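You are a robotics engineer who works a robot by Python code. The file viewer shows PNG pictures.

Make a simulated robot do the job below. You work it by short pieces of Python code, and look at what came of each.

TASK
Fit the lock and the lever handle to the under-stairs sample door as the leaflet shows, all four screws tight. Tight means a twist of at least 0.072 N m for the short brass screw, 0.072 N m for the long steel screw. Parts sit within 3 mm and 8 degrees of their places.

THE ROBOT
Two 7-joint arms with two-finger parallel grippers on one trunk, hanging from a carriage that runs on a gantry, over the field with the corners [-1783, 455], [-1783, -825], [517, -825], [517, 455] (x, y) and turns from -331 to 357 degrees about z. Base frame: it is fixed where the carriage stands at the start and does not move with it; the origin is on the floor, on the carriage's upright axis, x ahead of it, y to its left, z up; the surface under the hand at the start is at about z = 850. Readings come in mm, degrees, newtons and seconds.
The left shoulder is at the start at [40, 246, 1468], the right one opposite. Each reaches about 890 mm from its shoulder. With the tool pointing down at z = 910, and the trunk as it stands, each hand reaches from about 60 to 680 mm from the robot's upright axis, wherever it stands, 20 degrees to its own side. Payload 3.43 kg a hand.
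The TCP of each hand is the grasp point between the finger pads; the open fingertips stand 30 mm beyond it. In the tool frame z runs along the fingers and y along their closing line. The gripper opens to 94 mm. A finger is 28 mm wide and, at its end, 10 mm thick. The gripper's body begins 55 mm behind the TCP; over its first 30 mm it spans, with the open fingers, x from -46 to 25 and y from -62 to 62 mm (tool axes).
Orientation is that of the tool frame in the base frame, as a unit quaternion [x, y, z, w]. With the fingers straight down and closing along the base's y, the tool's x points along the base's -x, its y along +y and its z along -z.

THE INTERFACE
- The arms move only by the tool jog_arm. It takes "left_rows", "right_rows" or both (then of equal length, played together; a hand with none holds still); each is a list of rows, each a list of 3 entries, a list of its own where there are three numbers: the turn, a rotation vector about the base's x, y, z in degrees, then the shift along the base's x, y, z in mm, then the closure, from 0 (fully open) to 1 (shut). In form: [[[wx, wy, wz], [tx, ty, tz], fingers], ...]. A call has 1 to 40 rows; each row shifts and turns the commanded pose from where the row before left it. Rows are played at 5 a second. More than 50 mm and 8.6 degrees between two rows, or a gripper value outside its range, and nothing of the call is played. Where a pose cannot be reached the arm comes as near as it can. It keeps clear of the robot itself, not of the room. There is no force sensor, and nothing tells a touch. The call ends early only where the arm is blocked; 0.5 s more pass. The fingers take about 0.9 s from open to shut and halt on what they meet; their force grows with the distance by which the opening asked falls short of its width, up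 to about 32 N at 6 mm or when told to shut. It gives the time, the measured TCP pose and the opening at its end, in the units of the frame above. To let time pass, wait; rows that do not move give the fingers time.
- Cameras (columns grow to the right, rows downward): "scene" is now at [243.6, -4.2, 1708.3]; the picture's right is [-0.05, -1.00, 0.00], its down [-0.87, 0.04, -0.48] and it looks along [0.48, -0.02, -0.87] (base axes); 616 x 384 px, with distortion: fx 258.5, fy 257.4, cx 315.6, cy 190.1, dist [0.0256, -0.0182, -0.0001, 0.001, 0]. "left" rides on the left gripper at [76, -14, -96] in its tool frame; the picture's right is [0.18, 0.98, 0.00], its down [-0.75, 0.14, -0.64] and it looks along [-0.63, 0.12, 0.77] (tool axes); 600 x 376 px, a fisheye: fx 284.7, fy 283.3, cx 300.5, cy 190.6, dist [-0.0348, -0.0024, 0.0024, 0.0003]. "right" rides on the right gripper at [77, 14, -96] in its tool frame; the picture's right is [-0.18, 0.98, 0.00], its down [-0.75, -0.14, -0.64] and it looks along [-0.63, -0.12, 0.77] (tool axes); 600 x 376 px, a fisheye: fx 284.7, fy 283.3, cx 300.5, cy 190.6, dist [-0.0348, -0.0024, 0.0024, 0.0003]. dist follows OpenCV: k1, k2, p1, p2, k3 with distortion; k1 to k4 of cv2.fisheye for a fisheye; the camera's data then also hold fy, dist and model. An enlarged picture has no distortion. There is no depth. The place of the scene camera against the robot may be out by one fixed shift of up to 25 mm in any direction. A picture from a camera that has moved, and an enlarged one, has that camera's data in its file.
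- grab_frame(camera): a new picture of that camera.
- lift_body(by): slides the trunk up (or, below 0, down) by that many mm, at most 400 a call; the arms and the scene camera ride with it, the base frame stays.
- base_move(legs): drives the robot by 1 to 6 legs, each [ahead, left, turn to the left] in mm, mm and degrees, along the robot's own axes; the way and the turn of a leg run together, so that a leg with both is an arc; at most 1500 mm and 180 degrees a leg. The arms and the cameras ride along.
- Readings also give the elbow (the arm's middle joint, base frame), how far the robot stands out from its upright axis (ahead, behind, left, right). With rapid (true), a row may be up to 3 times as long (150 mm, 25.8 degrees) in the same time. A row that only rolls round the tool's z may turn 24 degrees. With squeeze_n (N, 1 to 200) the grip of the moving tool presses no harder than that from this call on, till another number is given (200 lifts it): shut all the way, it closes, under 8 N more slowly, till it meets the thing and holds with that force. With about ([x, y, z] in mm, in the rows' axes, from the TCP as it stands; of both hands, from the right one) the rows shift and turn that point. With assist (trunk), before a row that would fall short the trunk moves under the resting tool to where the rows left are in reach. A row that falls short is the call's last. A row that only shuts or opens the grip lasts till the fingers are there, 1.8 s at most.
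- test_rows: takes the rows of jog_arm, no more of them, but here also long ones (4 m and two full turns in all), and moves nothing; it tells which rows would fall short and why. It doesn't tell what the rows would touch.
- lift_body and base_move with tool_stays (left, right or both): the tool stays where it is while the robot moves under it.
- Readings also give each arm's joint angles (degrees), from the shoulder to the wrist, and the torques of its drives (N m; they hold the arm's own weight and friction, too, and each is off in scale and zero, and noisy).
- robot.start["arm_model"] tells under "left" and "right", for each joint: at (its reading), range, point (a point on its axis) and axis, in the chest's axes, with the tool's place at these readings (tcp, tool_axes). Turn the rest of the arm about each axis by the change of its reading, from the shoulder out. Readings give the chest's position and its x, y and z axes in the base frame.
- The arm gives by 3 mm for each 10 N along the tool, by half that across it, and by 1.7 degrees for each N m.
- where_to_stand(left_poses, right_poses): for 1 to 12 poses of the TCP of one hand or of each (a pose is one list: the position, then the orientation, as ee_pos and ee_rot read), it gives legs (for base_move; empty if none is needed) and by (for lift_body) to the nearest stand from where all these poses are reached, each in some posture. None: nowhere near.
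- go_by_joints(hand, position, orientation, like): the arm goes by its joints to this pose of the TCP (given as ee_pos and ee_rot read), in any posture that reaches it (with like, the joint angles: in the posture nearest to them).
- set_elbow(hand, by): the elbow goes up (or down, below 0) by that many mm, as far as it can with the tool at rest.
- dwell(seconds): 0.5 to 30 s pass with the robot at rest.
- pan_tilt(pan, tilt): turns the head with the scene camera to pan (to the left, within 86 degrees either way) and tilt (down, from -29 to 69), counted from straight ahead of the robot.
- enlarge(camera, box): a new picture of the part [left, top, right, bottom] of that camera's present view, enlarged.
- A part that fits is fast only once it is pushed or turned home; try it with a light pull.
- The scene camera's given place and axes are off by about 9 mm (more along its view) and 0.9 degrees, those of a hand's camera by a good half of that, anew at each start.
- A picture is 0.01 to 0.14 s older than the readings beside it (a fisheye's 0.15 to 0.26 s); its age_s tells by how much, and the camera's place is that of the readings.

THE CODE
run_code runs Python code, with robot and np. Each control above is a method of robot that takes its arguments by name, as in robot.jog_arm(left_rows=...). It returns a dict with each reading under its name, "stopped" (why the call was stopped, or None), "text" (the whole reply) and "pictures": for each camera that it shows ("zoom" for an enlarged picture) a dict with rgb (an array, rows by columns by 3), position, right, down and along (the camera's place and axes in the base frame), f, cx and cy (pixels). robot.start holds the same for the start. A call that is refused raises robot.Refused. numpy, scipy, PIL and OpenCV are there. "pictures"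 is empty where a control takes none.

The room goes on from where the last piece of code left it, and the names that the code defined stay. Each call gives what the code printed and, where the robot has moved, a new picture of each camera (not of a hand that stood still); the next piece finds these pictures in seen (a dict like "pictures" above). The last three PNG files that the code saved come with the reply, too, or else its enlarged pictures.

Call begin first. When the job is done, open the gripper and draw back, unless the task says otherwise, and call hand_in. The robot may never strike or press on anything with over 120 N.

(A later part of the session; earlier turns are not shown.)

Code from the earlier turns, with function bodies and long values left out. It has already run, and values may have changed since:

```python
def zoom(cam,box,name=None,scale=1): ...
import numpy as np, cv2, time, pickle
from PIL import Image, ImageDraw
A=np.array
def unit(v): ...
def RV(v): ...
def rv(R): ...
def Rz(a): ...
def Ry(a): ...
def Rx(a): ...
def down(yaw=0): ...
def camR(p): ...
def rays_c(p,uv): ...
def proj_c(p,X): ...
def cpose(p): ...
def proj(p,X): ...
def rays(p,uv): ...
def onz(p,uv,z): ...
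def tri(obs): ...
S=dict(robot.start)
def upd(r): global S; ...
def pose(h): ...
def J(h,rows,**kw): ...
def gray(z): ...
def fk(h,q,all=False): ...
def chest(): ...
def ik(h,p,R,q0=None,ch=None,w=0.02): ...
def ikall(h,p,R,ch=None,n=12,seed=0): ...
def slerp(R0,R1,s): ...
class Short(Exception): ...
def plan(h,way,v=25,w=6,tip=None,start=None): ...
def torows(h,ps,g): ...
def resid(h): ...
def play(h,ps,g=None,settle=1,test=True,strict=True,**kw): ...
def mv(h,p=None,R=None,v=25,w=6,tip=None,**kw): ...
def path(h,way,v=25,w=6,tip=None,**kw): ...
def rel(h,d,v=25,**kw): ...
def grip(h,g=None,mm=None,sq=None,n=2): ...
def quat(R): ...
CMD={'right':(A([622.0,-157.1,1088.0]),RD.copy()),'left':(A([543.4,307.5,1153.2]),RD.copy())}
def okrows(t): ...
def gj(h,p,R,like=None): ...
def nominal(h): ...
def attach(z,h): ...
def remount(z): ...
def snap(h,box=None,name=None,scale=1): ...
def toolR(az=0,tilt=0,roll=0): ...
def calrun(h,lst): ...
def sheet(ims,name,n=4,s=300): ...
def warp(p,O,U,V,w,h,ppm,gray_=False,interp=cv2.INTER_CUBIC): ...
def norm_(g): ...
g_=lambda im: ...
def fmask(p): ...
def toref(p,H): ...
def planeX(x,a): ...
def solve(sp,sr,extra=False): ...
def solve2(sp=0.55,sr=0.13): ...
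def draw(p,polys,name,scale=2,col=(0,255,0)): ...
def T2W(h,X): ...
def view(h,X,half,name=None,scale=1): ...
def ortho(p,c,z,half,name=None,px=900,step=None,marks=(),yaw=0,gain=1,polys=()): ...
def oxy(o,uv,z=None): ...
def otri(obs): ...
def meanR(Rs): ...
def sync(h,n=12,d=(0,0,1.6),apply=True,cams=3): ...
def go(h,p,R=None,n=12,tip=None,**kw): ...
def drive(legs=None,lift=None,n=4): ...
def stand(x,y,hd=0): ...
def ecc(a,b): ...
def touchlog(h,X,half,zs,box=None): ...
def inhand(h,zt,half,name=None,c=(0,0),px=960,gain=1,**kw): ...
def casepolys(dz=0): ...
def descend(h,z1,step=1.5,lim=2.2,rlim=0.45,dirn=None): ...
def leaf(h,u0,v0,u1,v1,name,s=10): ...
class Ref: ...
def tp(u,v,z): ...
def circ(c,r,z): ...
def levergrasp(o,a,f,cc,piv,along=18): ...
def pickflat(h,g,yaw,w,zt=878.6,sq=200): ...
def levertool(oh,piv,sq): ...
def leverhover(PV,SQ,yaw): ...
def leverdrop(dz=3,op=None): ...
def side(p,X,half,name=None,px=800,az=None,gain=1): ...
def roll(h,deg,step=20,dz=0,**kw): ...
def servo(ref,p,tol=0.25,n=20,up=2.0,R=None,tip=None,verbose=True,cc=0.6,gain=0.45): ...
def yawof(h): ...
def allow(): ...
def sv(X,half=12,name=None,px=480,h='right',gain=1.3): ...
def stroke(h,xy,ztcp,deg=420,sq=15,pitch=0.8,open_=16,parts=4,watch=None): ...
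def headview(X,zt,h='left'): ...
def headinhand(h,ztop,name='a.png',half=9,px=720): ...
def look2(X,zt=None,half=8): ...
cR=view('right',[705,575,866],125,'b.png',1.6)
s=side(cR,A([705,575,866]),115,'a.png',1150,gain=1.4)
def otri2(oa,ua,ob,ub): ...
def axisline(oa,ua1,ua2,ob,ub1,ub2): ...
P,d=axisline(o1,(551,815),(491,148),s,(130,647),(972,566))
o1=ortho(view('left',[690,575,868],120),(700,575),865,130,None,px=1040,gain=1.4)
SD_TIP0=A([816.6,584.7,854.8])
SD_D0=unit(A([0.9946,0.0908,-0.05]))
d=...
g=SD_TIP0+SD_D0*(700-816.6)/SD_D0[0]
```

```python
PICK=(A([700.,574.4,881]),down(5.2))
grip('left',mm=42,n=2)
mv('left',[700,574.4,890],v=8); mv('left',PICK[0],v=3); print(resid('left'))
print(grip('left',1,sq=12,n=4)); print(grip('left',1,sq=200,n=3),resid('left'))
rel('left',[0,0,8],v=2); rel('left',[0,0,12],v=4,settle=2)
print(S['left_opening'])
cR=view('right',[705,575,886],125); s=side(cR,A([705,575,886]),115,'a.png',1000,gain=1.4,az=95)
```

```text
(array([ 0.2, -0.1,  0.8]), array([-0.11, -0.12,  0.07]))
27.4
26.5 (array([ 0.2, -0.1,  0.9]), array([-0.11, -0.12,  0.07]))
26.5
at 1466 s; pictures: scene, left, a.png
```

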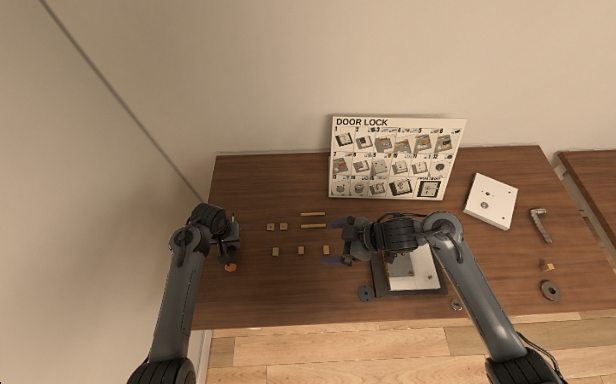

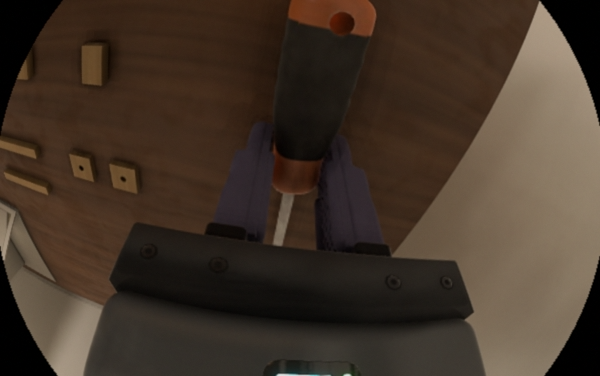

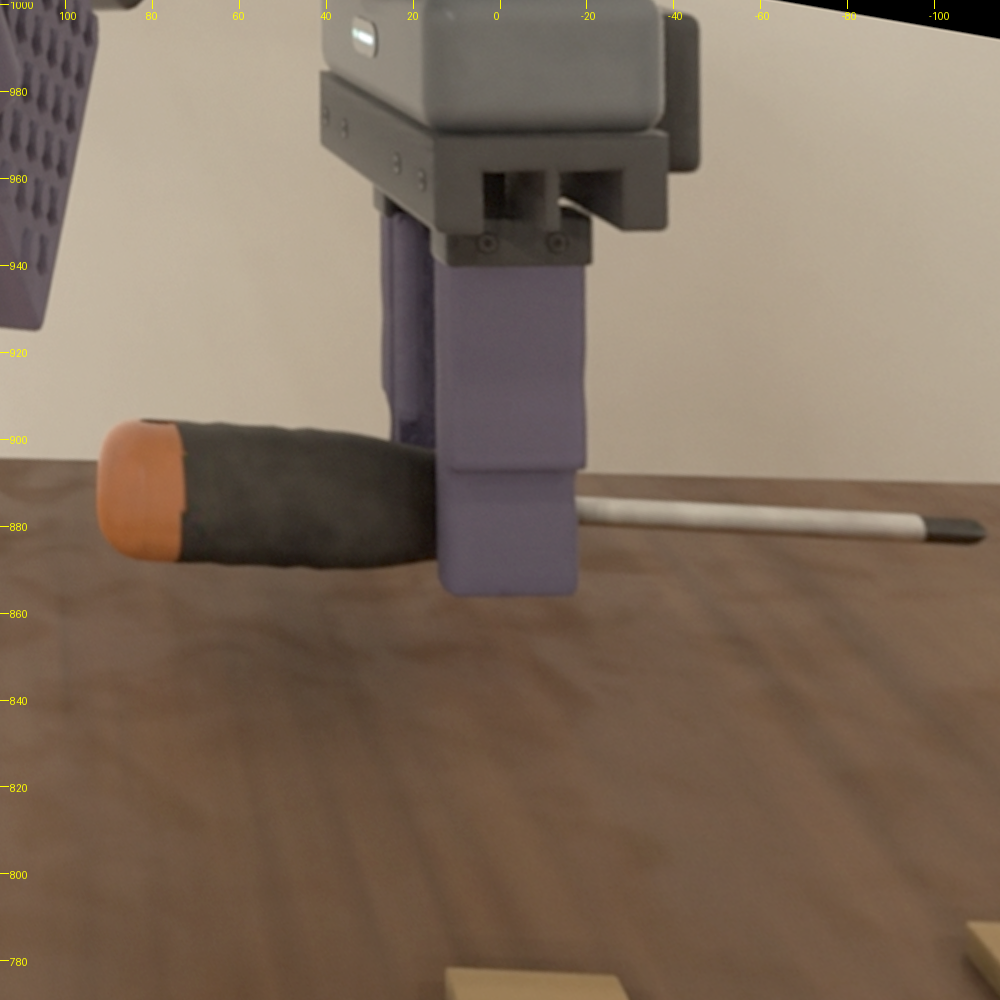

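```python
RNG=A(robot.start['arm_model']['left']['range'])
def margin(q): return np.min(np.minimum(q-RNG[:,0],RNG[:,1]-q))
res=[]
for x in [620,680]:
  for y in [330,400,460]:
    for z in [1000,1040]:
      for az in [60,75,90]:
        for tl in [55,65,75]:
            Rr=toolR(az,tl,0); d=Rr[:,2]; pr=A([x,y,z*1.]); Rl=toolR(az,tl-90,0); pl=pr+d*51-Rl[:,2]*20
            if (pr+168*d)[2]<900: continue
            qr,er=ik('right',pr,Rr); ql,el=ik('left',pl,Rl)
            if er<0.5 and el<0.5: res.append((min(margin(qr),margin(ql)),x,y,z,az,tl,qr.round(),ql.round()))
res.sort(key=lambda r:-r[0])
for r in res[:12]: print(r)
```

```text
(np.float64(10.66520358407979), 680, 460, 1000, 90, 75, array([ 35.,  -3., -36.,  39., -60.,  11.,  -8.]), array([  11.,  -11.,    9.,   93.,    8., -104.,   75.]))
(np.float64(10.16423474644501), 680, 400, 1000, 90, 75, array([ 31.,   3., -30.,  45., -67.,   8., -10.]), array([  10.,  -13.,    1.,   92.,   10., -102.,   81.]))
(np.float64(10.106493259775604), 620, 330, 1000, 90, 75, array([ 16.,  11., -20.,  67., -74.,   3.,  -6.]), array([   0.,  -13.,  -11.,  101.,   11., -101.,   90.]))
(np.float64(9.995237290339885), 680, 400, 1000, 75, 75, array([ 16.,   3., -23.,  65., -54.,  -2.,  -4.]), array([  15.,  -13.,    4.,   86.,    4., -105.,   71.]))
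(np.float64(9.856710593369534), 620, 400, 1000, 90, 75, array([ 18.,   5., -24.,  64., -68.,  -0.,  -6.]), array([  -0.,  -13.,   -0.,  104.,    8., -104.,   83.]))
(np.float64(8.801395312848442), 620, 460, 1000, 90, 75, array([ 20.,  -1., -29.,  59., -62.,  -2.,  -7.]), array([   1.,  -13.,    9.,  105.,    6., -106.,   75.]))
(np.float64(8.76621269673393), 680, 400, 1000, 60, 75, array([  5.,   1., -22.,  77., -37.,  -7.,  -3.]), array([  19.,  -13.,    4.,   80.,   -1., -106.,   62.]))
(np.float64(8.567805006790481), 680, 330, 1000, 90, 75, array([ 29.,   9., -25.,  49., -73.,   9., -10.]), array([ 11., -14.,  -8.,  89.,  13., -99.,  87.]))
(np.float64(8.474675423473755), 680, 460, 1000, 75, 75, array([ 19.,  -3., -27.,  60., -48.,  -2.,  -5.]), array([  16.,  -11.,   11.,   87.,    2., -107.,   66.]))
(np.float64(8.444629715243435), 620, 330, 1000, 75, 75, array([  3.,  10., -16.,  82., -60.,  -2.,  -1.]), array([   5.,  -15.,   -8.,   96.,    5., -104.,   79.]))
(np.float64(8.026684926712662), 620, 400, 1000, 75, 75, array([  5.,   4., -22.,  78., -53.,  -5.,  -3.]), array([   4.,  -14.,    2.,   99.,    2., -107.,   72.]))
(np.float64(7.897181247359029), 620, 330, 1040, 90, 75, array([ 14.,  11., -17.,  77., -76.,  -0.,   1.]), array([   2.,  -13.,  -12.,  106.,    9., -107.,   94.]))
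at 1466 s; pictures: none, as the robot has not moved
```

```python
HO_Rr=toolR(80,75,0); HO_d=HO_Rr[:,2]; HO_pr=A([660,400,1000.])
# screwdriver in the left tool frame, from the pick
SDL_tip=PICK[1].T@(SD_TIP0-PICK[0]); SDL_d=PICK[1].T@SD_D0; print(SDL_tip,SDL_d)
HO_Rl=toolR(80,-15+2.9,0); print(HO_Rl@SDL_d,HO_d)
HO_pl=HO_pr+168*HO_d-HO_Rl@SDL_tip; print(HO_pl)
mv('left',[700,574.4,960],v=12)
mv('left',[680,500,1000],down(45),v=15,w=5)
print(go('left',HO_pl,HO_Rl,v=12,w=5),S['left_joint angles'])
mv('right',HO_pr-140*HO_d,HO_Rr,v=15,w=5)
print(go('right',HO_pr-85*HO_d,HO_Rr,v=10),S['right_joint angles'])
cL=view('left',HO_pr,70,'a.png',1.4); cR=view('right',HO_pr+50*HO_d,110,'b.png',1.4)
```

```text
[-117.05   -0.31   26.2 ] [-1.    0.    0.05]
[ 0.17  0.95 -0.26] [ 0.17  0.95 -0.26]
[ 668.95  452.56 1006.67]
(array([-0.14,  0.79,  0.19]), array([-0.07,  0.1 , -0.03])) [8.9, -10.9, -1.5, 93.6, 6.3, -104.0, 77.0]
(array([-0.09, -0.83, -0.6 ]), array([0.02, 0.17, 0.14])) [11.9, 13.7, -20.1, 77.9, -63.4, 2.4, 3.2]
at 1491 s; pictures: scene, right, left, a.png, b.png
```

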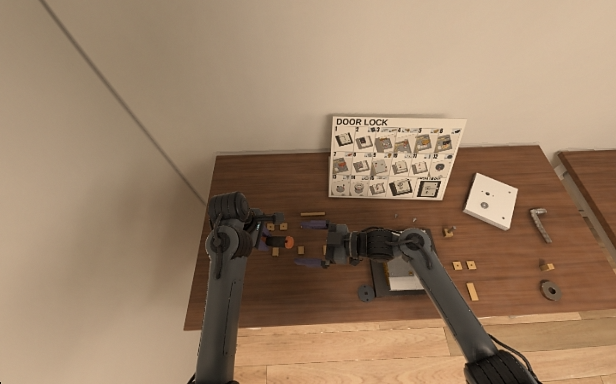

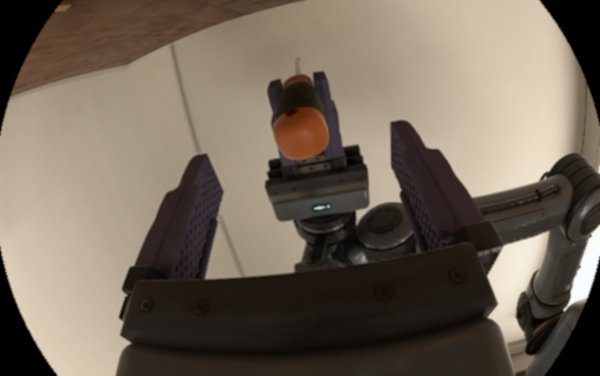

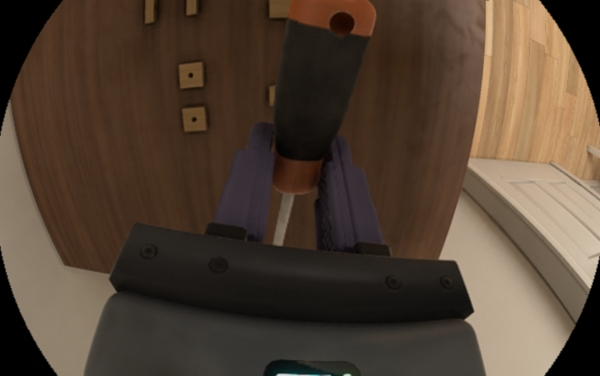

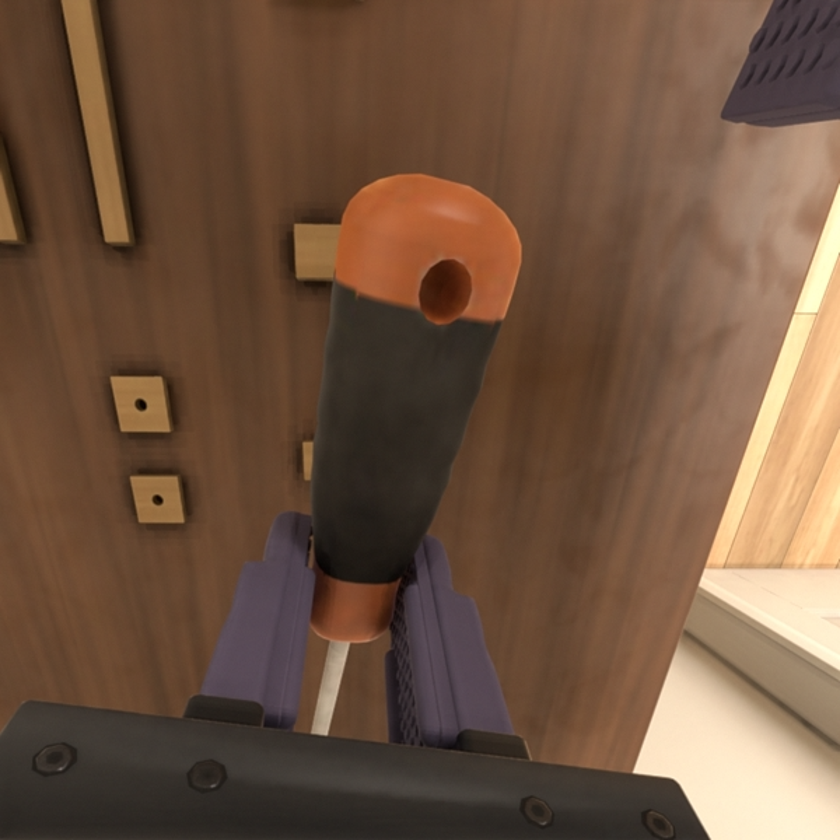

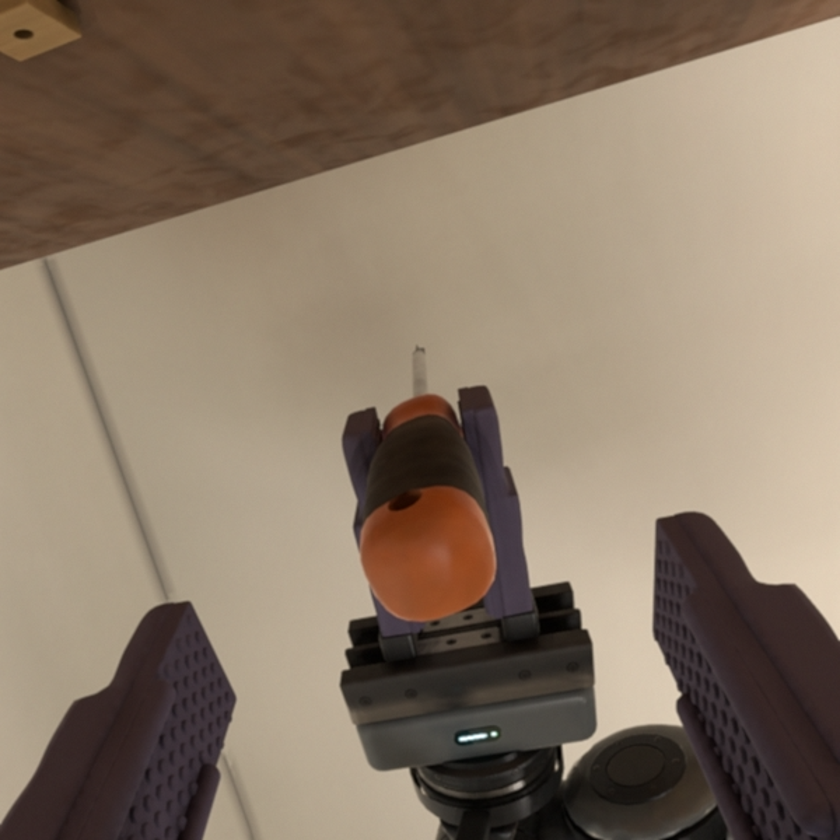

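```python
def overlay(c,lines,name,scale=1.4,pts=()):
    I=Image.fromarray(c['rgb']); I=I.resize((int(I.width*scale),int(I.height*scale)),Image.BICUBIC); D=ImageDraw.Draw(I)
    for L in lines: D.line([tuple((u+0.5)*scale-0.5) for u in proj(c,A(L,float))],fill=(0,255,0))
    for X in pts:
        u,v=(proj(c,A(X,float))[0]+0.5)*scale-0.5; D.line([u-5,v,u+5,v],fill=(0,255,255)); D.line([u,v-5,u,v+5],fill=(0,255,255))
    if name: I.save(name)
    return A(I)
def sdlines(tip,R):
    d=R[:,2]; L=[[tip,tip-203*d]]; t=np.linspace(0,2*np.pi,40)
    for s,r in [(13,3.1),(100,3.1),(110,13.2),(152,16.2),(190,16.7)]:
        L.append(tip-s*d+r*(np.outer(np.cos(t),R[:,0])+np.outer(np.sin(t),R[:,1])))
    return L
L=sdlines(HO_pr+168*HO_d,HO_Rr)
Rh=HO_Rr@Rz(-15); hole=HO_pr+(168-187.5)*HO_d
overlay(cL,L,'a.png',pts=[hole-16*Rh[:,0]]); overlay(cR,L,'b.png',pts=[hole+16*Rh[:,0]]);
```

```text
at 1491 s; pictures: a.png, b.png
```

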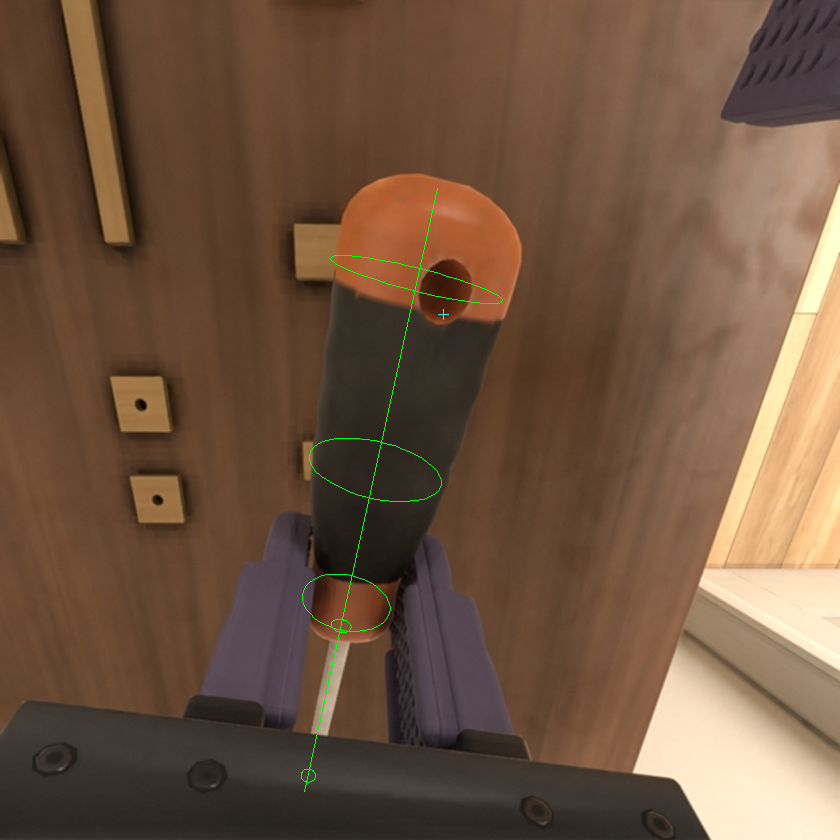

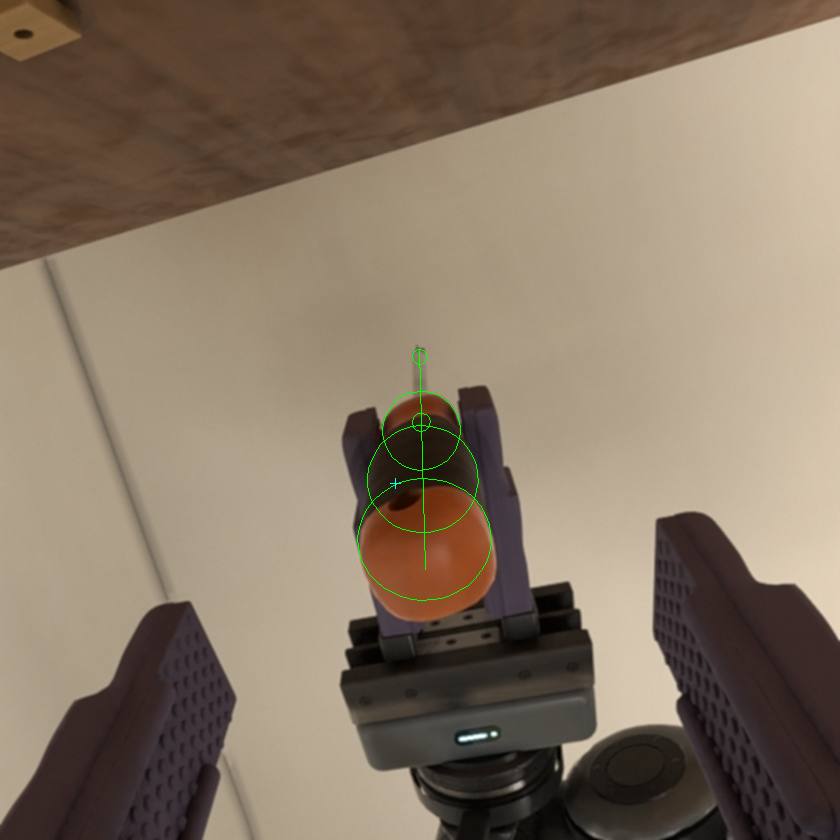

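```python
def axview(h,tip,R,name=None,px=1000,half=115):
    """picture rectified on the plane through the axis that faces the camera; axis drawn; up = toward the tip"""
    d=R[:,2]; X=tip-101*d; c=view(h,tip-150*d,70); C=c['C']; n=C-X; n=unit(n-(n@d)*d); ey=np.cross(n,d)
    ppm=px/(2*half); w=30
    im,_=warp(c,X+half*d+w*ey,-ey,-d,2*w,2*half,ppm); im=(255*(im/255.)**(1/1.4)).astype(np.uint8)
    I=Image.fromarray(im); D=ImageDraw.Draw(I); D.line([w*ppm,0,w*ppm,px],fill=(0,255,0))
    for s in range(0,220,10): v=(half-101+s)*ppm; D.line([0,v,8,v],fill=(255,255,0)); D.text((10,v-5),str(s),fill=(255,255,0))
    return dict(p=c,c=X+(w-half)*ey,ex=d,ey=ey,half=half,ppm=ppm,rgb=A(I),raw=im,w=w)
tipw=HO_pr+168*HO_d; V=[]
for rl in [-90,0,90]:
    mv('right',HO_pr-75*HO_d,HO_Rr@Rz(rl),v=10,w=8); print(sync('right',6),S['right_joint angles'])
    V.append(axview('right',tipw,HO_Rr))
Image.fromarray(np.hstack([v['rgb'] for v in V])).save('a.png')
```

```text
(array([-0.12,  0.81,  0.44]), array([ 0.15, -0.08,  0.04])) [18.0, 23.3, -39.7, 80.5, -46.6, 12.6, -76.5]
(array([ 0.08, -0.12,  0.79]), array([ 0.  ,  0.02, -0.17])) [12.0, 12.8, -20.7, 77.3, -62.4, 1.8, 2.6]
(array([ 0.33,  0.04, -0.51]), array([ 0.22, -0.14, -0.18])) [10.1, 3.9, -6.9, 73.5, -72.8, -8.0, 84.7]
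at 1509 s; pictures: scene, right, a.png
```

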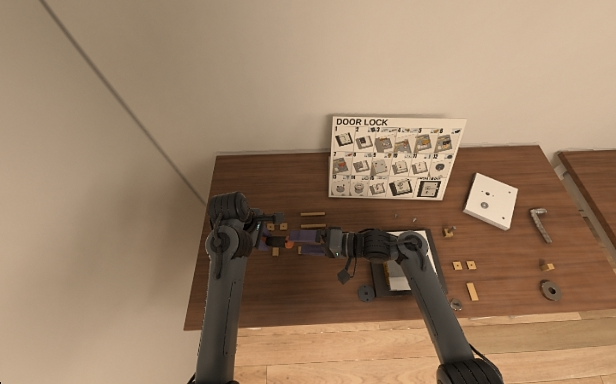

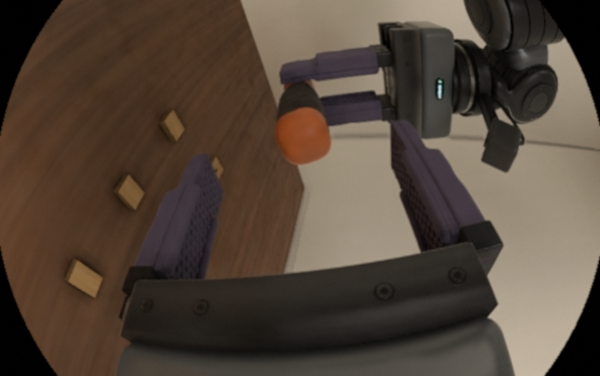

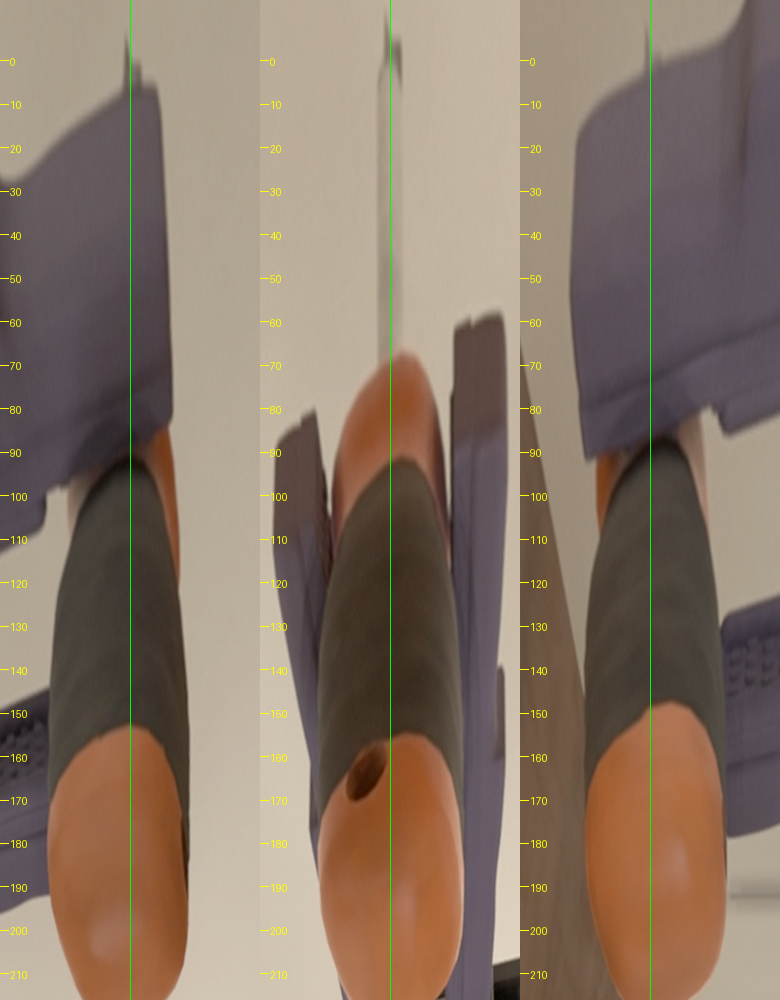

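```python
HO_R2=toolR(80,74.4,-15); HO_d2=HO_R2[:,2]; HO_tip=tipw.copy(); HO_p2=HO_tip-168*HO_d2
mv('right',HO_p2-75*HO_d2,HO_R2,v=10,w=8)
grip('right',mm=52,sq=200,n=3)
mv('right',HO_p2-20*HO_d2,v=10); print(go('right',HO_p2-6*HO_d2,v=5)); mv('right',HO_p2,v=3); print(resid('right'),resid('left'))
cL=view('left',HO_p2,60,'a.png',1.3); cR=view('right',HO_p2+10*HO_d2,60,'b.png',1.3)
```

```text
(array([-0.37, -1.04, -0.71]), array([-0.36, -0.14, -0.14]))
(array([0.32, 0.04, 0.1 ]), array([ 0.32,  0.44, -0.15])) (array([0.25, 0.24, 0.83]), array([-0.07, -0.32, -0.  ]))
at 1526 s; pictures: scene, right, a.png, b.png
```

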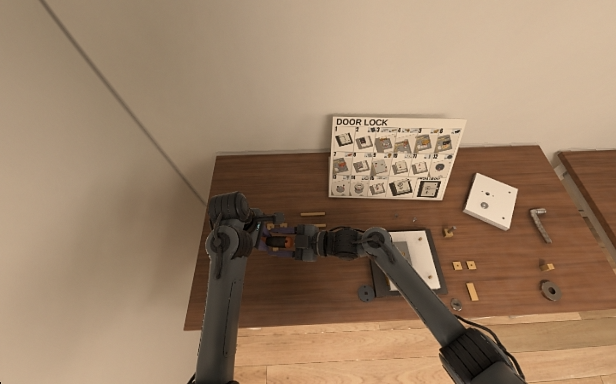

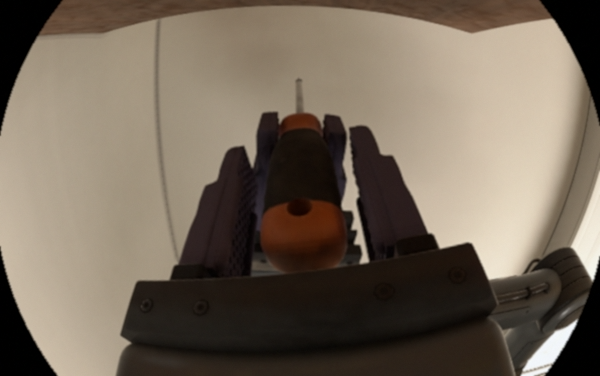

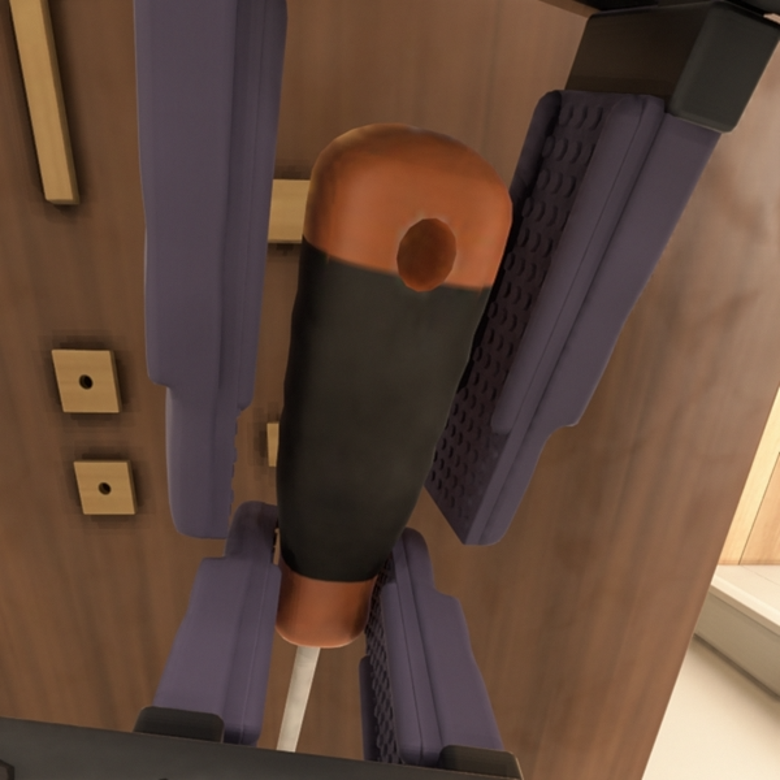

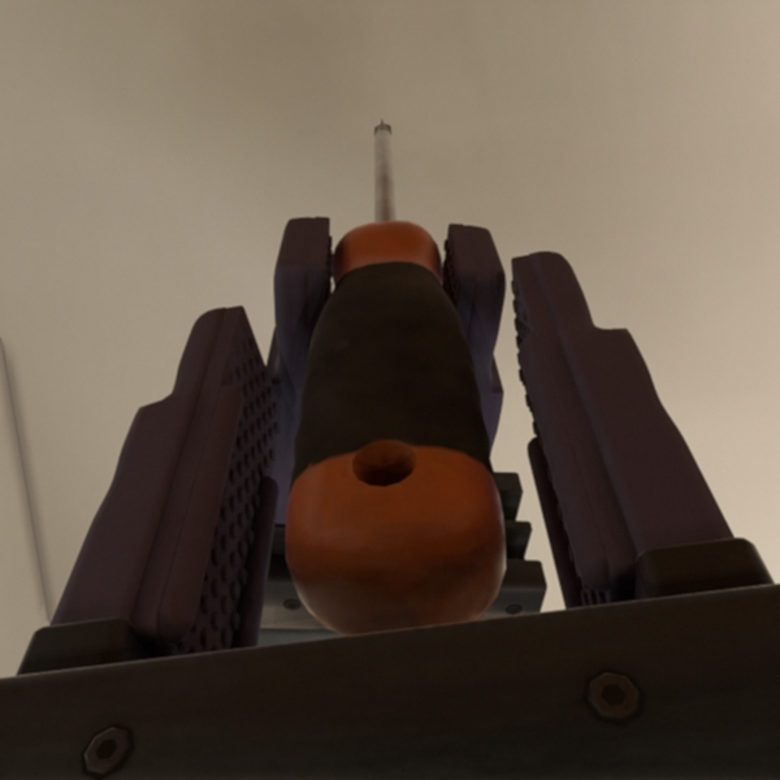

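```python
print(grip('right',1,sq=10,n=4)); w=grip('right',1,sq=200,n=3); print(w,resid('right'),resid('left'))
assert 27<w<36
HO_L=(CMD['left'][0].copy(),CMD['left'][1].copy()); HO_R=(CMD['right'][0].copy(),CMD['right'][1].copy())
grip('left',mm=48,n=3); print(S['right_opening'])
rel('left',-35*HO_Rl[:,2],v=6); rel('left',-15*HO_Rl[:,2]+A([0,30,0]),v=10)
cR=view('right',HO_p2+10*HO_d2,60,'b.png',1.3)
print(S['right_opening'])
```

```text
32.6
31.7 (array([ 0.22, -0.26, -0.8 ]), array([ 0.32,  0.44, -0.15])) (array([0.15, 0.14, 0.83]), array([-0.07, -0.32, -0.  ]))
31.7
31.7
at 1533 s; pictures: scene, right, left, b.png
```

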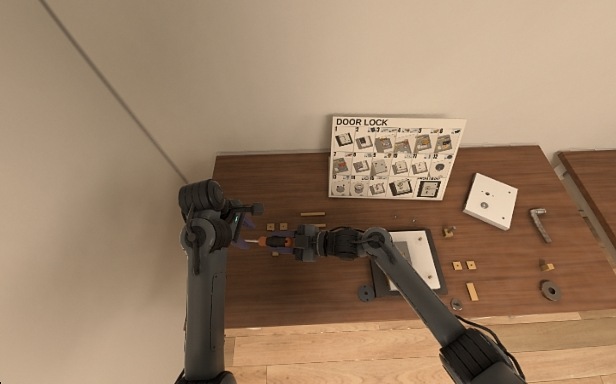

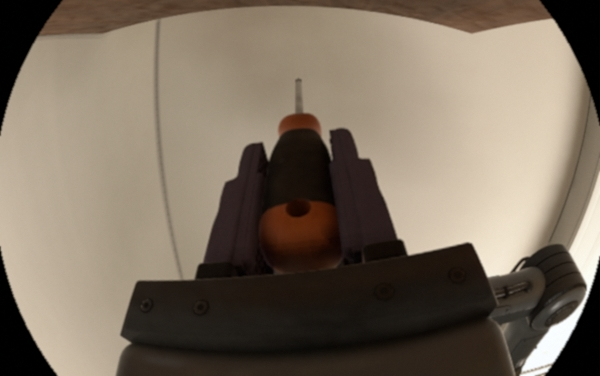

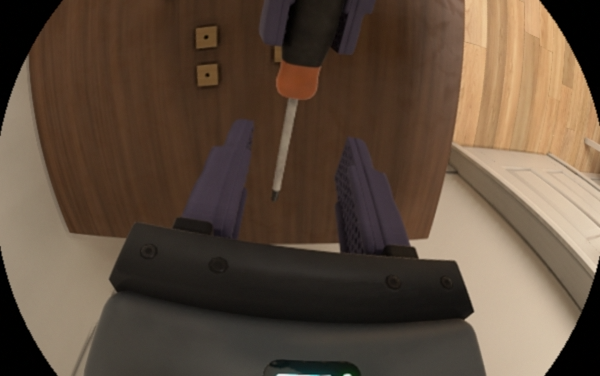

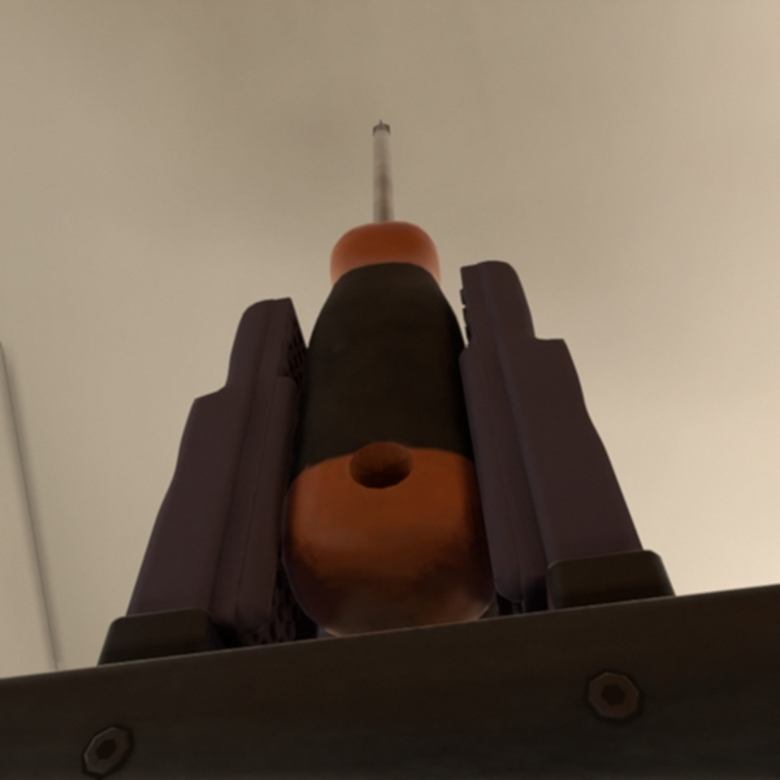

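```python
mv('left',[680,600,1060],toolR(60,0,0),v=20,w=6)
mv('left',[700,640,1040],toolR(-20,45,0),v=20,w=6)
stand(-30,230)
print(CMD['left'][0],CMD['right'][0])
for X in [(635,70),(581.5,18)]:
    for z in [1070,1100]:
        for yw in [0,60,-60]:
            print(X,z,yw,ik('right',A([X[0],X[1],z*1.]),down(yw)))
```

```text
drive None [-33.8, 232.9, 0.7] [-29.9, 233.0, 1467.0] []
[ 475.5   563.9  1041.48] [ 436.9   322.65 1001.75]
(635, 70) 1070 0 (array([ 47.31,  -4.61,  -2.28,  47.15, -17.56, -94.83,  22.44]), np.float64(0.010097689347044952))
(635, 70) 1070 60 (array([ 67.43,   0.8 , -20.41,  13.82, -63.  , -68.48,   8.7 ]), np.float64(0.018149124032558563))
(635, 70) 1070 -60 (array([ 46.63,  -6.04,  -6.96,  48.11,  10.49, -95.12,  58.72]), np.float64(0.010877154966503972))
(635, 70) 1100 0 (array([  84.58,   -4.98, -129.78,   17.81,  -69.83,   34.85,  121.14]), np.float64(0.17559357258074001))
(635, 70) 1100 60 (array([ 72.75,   0.57, -25.75,   9.74, -70.58, -63.74,  16.16]), np.float64(0.020710883628599422))
(635, 70) 1100 -60 (array([ 46.98,  -5.66,  -7.61,  52.33,  10.26, -99.69,  59.2 ]), np.float64(0.01099371484716821))
(581.5, 18) 1070 0 (array([ 72.82,  19.91, -78.18,  47.22, -83.  , -15.66, 114.67]), np.float64(0.031349802257581355))
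(581.5, 18) 1070 60 (array([ 72.83,  19.91, -78.18,  47.22, -83.  , -15.66,  54.67]), np.float64(0.021717511667562268))
(581.5, 18) 1070 -60 (array([  33.83,   -1.13,   -5.08,   70.05,    7.83, -103.96,   57.26]), np.float64(0.011403159270539113))
(581.5, 18) 1100 0 (array([ 78.7 ,  21.7 , -86.5 ,  52.54, -83.  ,  -7.88, 120.03]), np.float64(0.029011437212607658))
(581.5, 18) 1100 60 (array([ 78.7 ,  21.7 , -86.5 ,  52.54, -83.  ,  -7.88,  60.04]), np.float64(0.02145614029492485))
(581.5, 18) 1100 -60 (array([  34.93,   -0.88,   -5.24,   73.13,    7.31, -108.14,   57.86]), np.float64(0.011681833102232026))
at 1546 s; pictures: scene, right, left
```

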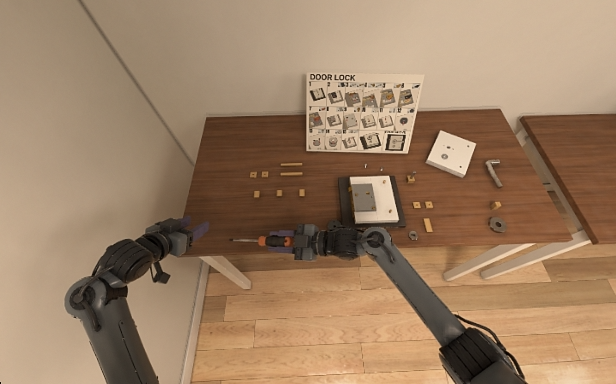

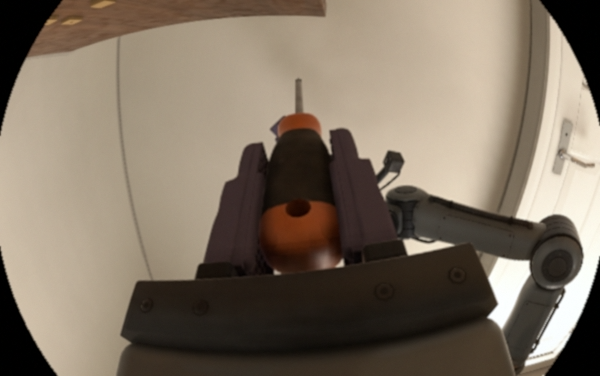

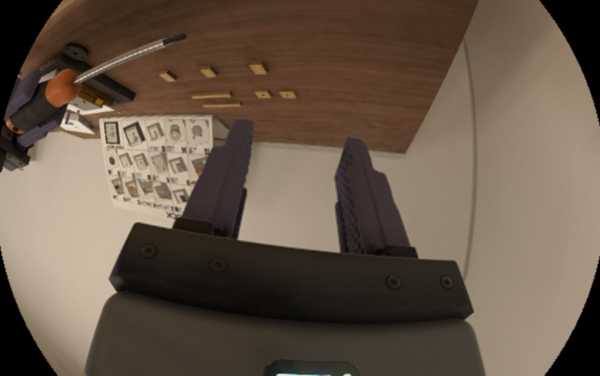

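```python
ST=A([0,0,168.])
print(T2W('right',ST))
try:
    mv('right',[520,260,950],toolR(50,35,0),tip=ST,v=15,w=5)
    print(S['right_joint angles'],T2W('right',ST))
    mv('right',[620,120,935],down(0),tip=ST,v=15,w=4)
except Exception as e: print('ERR',e)
print(S['right_joint angles'],T2W('right',ST),allow())
print(ik('left',A([585,200,950.]),toolR(-60,45,0)))
```

```text
[[464.91 482.07 956.75]]
[21.9, 17.2, -25.5, 103.5, -76.1, -51.8, 61.9] [[520. 260. 950.]]
[78.0, -6.2, -43.9, 2.3, -75.0, -47.0, 87.2] [[620. 120. 935.]] [' [80.0, -260.0]']
(array([ 29.57, -10.04,  -2.47,  45.33, -37.58, -40.09, -21.02]), np.float64(0.02017167571055116))
at 1557 s; pictures: scene, right
```

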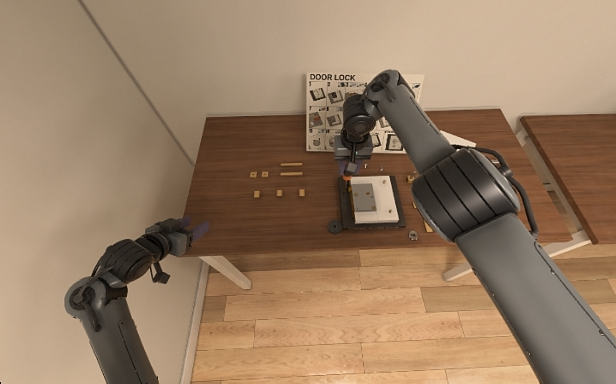

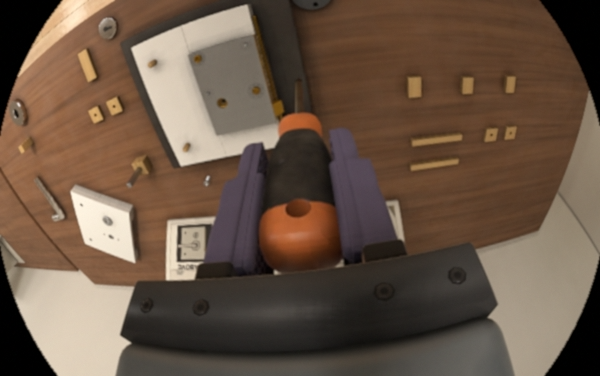

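```python
mv('right',[600,60,935],down(-30),tip=ST,v=10,w=6); print(S['right_joint angles'],allow())
roll('right',50,step=10); print(S['right_joint angles'],allow())
roll('right',-80,step=10); print(S['right_joint angles'],allow(),yawof('right'))
```

```text
[78.2, 12.5, -82.9, 39.7, -83.9, -10.8, 146.0] [' [20.0, -350.0]']
Traceback (most recent call last):
  File "code143", line 2, in <module>
    roll('right',50,step=10); print(S['right_joint angles'],allow())
    ~~~~^^^^^^^^^^^^^^^^^^^^
  File "code92", line 21, in roll
    return play(h,[(p+A([0,0,dz])*i/n,R@Rz(deg*i/n)) for i in range(1,n+1)],**kw)
Short: test: right hand would fall short: row 3, 4, 5, 6 (row 3: joint 5, 7 at its end (1 is at the shoulder); short by 1.0 mm and 4.0 degrees; another posture of the arm reaches the last pose; with assist the robot looks for a place from which the rows are in reach)
at 1559 s; pictures: scene, right
```

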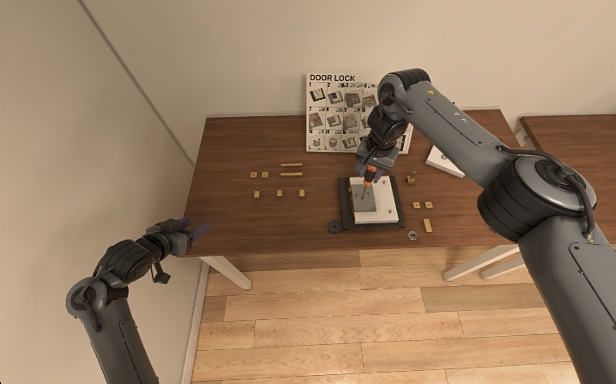

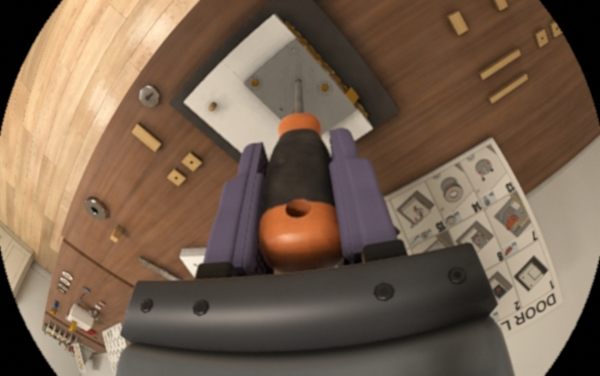

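```python
mv('left',[520,300,1000],toolR(-50,45,0),v=25)
print(go('left',[562,196,948],toolR(-60,45,0),v=15),S['left_joint angles']); grip('left',0,n=2)
mv('right',[635,70,935],tip=ST,v=10)
for i in range(4):
    roll('right',-60,step=12); print(S['right_joint angles'],allow(),yawof('right'))
print(go('right',[635,70,920],tip=ST,v=5))
a=sv(A([635,70,915]),20,'a.png',px=800,h='left')
```

```text
(array([-0.23, -0.96, -0.82]), array([-0.07,  0.21,  0.29])) [24.7, -9.5, -5.2, 52.5, -38.8, -40.8, -17.9]
[90.4, 0.0, -135.0, 33.8, -61.4, 36.1, 103.5] [' [80.0, -290.0]'] 29.999999999999993
[90.6, 0.2, -135.8, 34.4, -60.3, 36.7, 44.3] [' [140.0, -230.0]'] 89.99999999999999
[91.0, 0.0, -136.7, 34.7, -59.9, 37.3, -15.0] [' [200.0, -170.0]'] 149.99999999999997
[90.7, 0.2, -136.1, 34.8, -60.0, 36.8, -75.2] [' [260.0, -110.0]'] -150.00000000000006
(array([ 0.05, -0.12,  0.15]), array([-0.06, -0.09, -0.19]))
at 1589 s; pictures: scene, right, left, a.png
```

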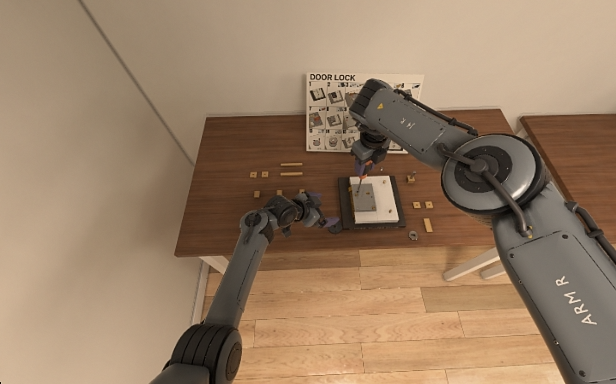

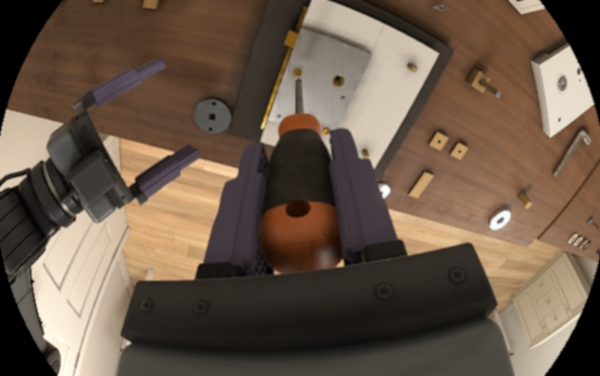

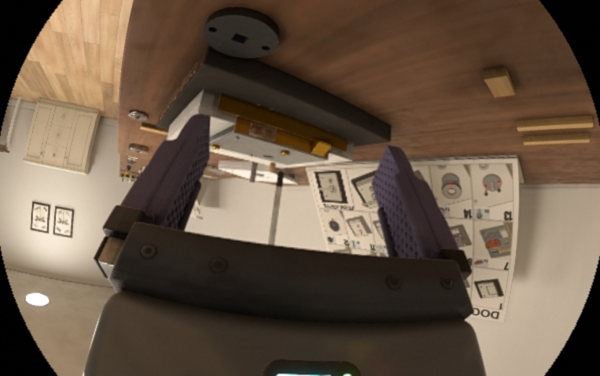

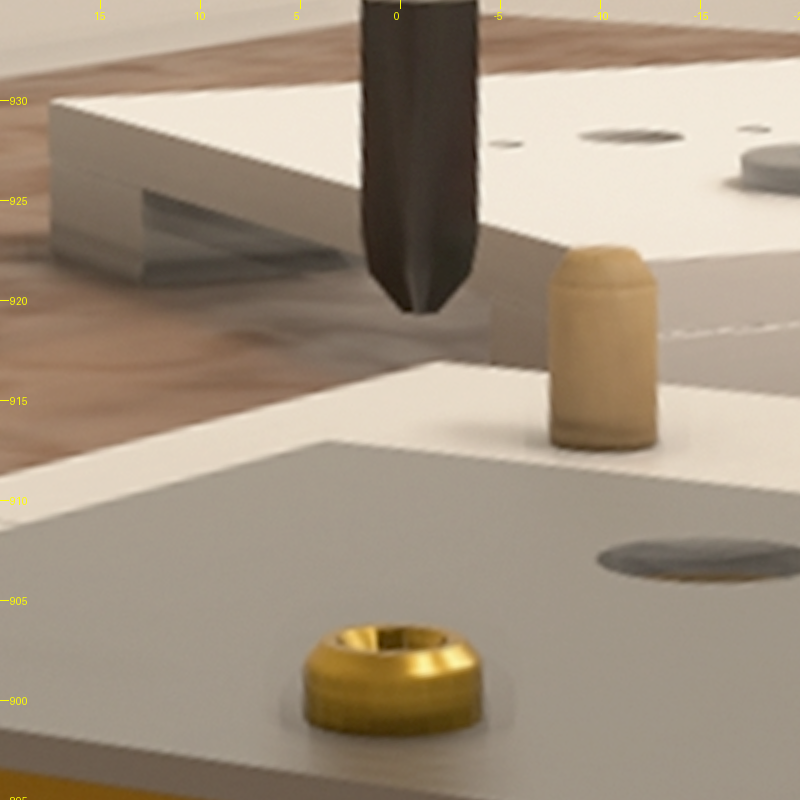

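```python
ims=[]; 
roll('right',-60,step=12)
for i in range(8):
    if i: roll('right',45 if i<7 else 30,step=12)
    ims.append(sv(A([635,70,921]),7,None,px=300,h='left',gain=2.0)); print(round(yawof('right')),resid('right'),S['right_joint angles'])
sheet(ims,'a.png',4,300)
t=inhand('right',168,12,'b.png',px=720,gain=1.8,marks=[(0,0,-168)])
```

```text
-90 (array([0.2, 0.5, 2.2]), array([0.08, 0.08, 0.16])) [89.0, -0.8, -138.7, 33.1, -57.2, 38.3, -133.8]
-135 (array([ 1.3,  0.8, -0.5]), array([0.08, 0.41, 0.03])) [84.2, -4.8, -135.2, 19.7, -65.1, 39.0, -99.0]
180 (array([-0.1,  0. , -0.5]), array([0.46, 0.23, 0.11])) [84.0, -4.7, -132.3, 18.7, -67.2, 36.9, -56.5]
135 (array([-0.4, -0.1, -0.8]), array([ 0.21, -0.09,  0.08])) [83.5, -4.9, -131.6, 17.9, -67.6, 36.0, -12.2]
90 (array([ 0.9, -0.1, -0.7]), array([-0.  , -0.16,  0.16])) [83.6, -4.8, -131.3, 17.9, -67.8, 35.6, 32.7]
45 (array([ 1. , -0.7, -1.7]), array([-0.06, -0.15,  0.03])) [83.8, -4.6, -131.4, 18.7, -67.5, 35.5, 78.1]
0 (array([ 1. , -0.3, -1.4]), array([-0.23,  0.  ,  0.11])) [83.7, -5.0, -131.6, 18.0, -67.9, 35.8, 122.8]
-30 (array([ 1.1, -0.6, -1.3]), array([-0.19,  0.17,  0.34])) [83.4, -5.6, -133.4, 16.9, -67.6, 37.6, 152.8]
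at 1600 s; pictures: scene, right, a.png, b.png
```

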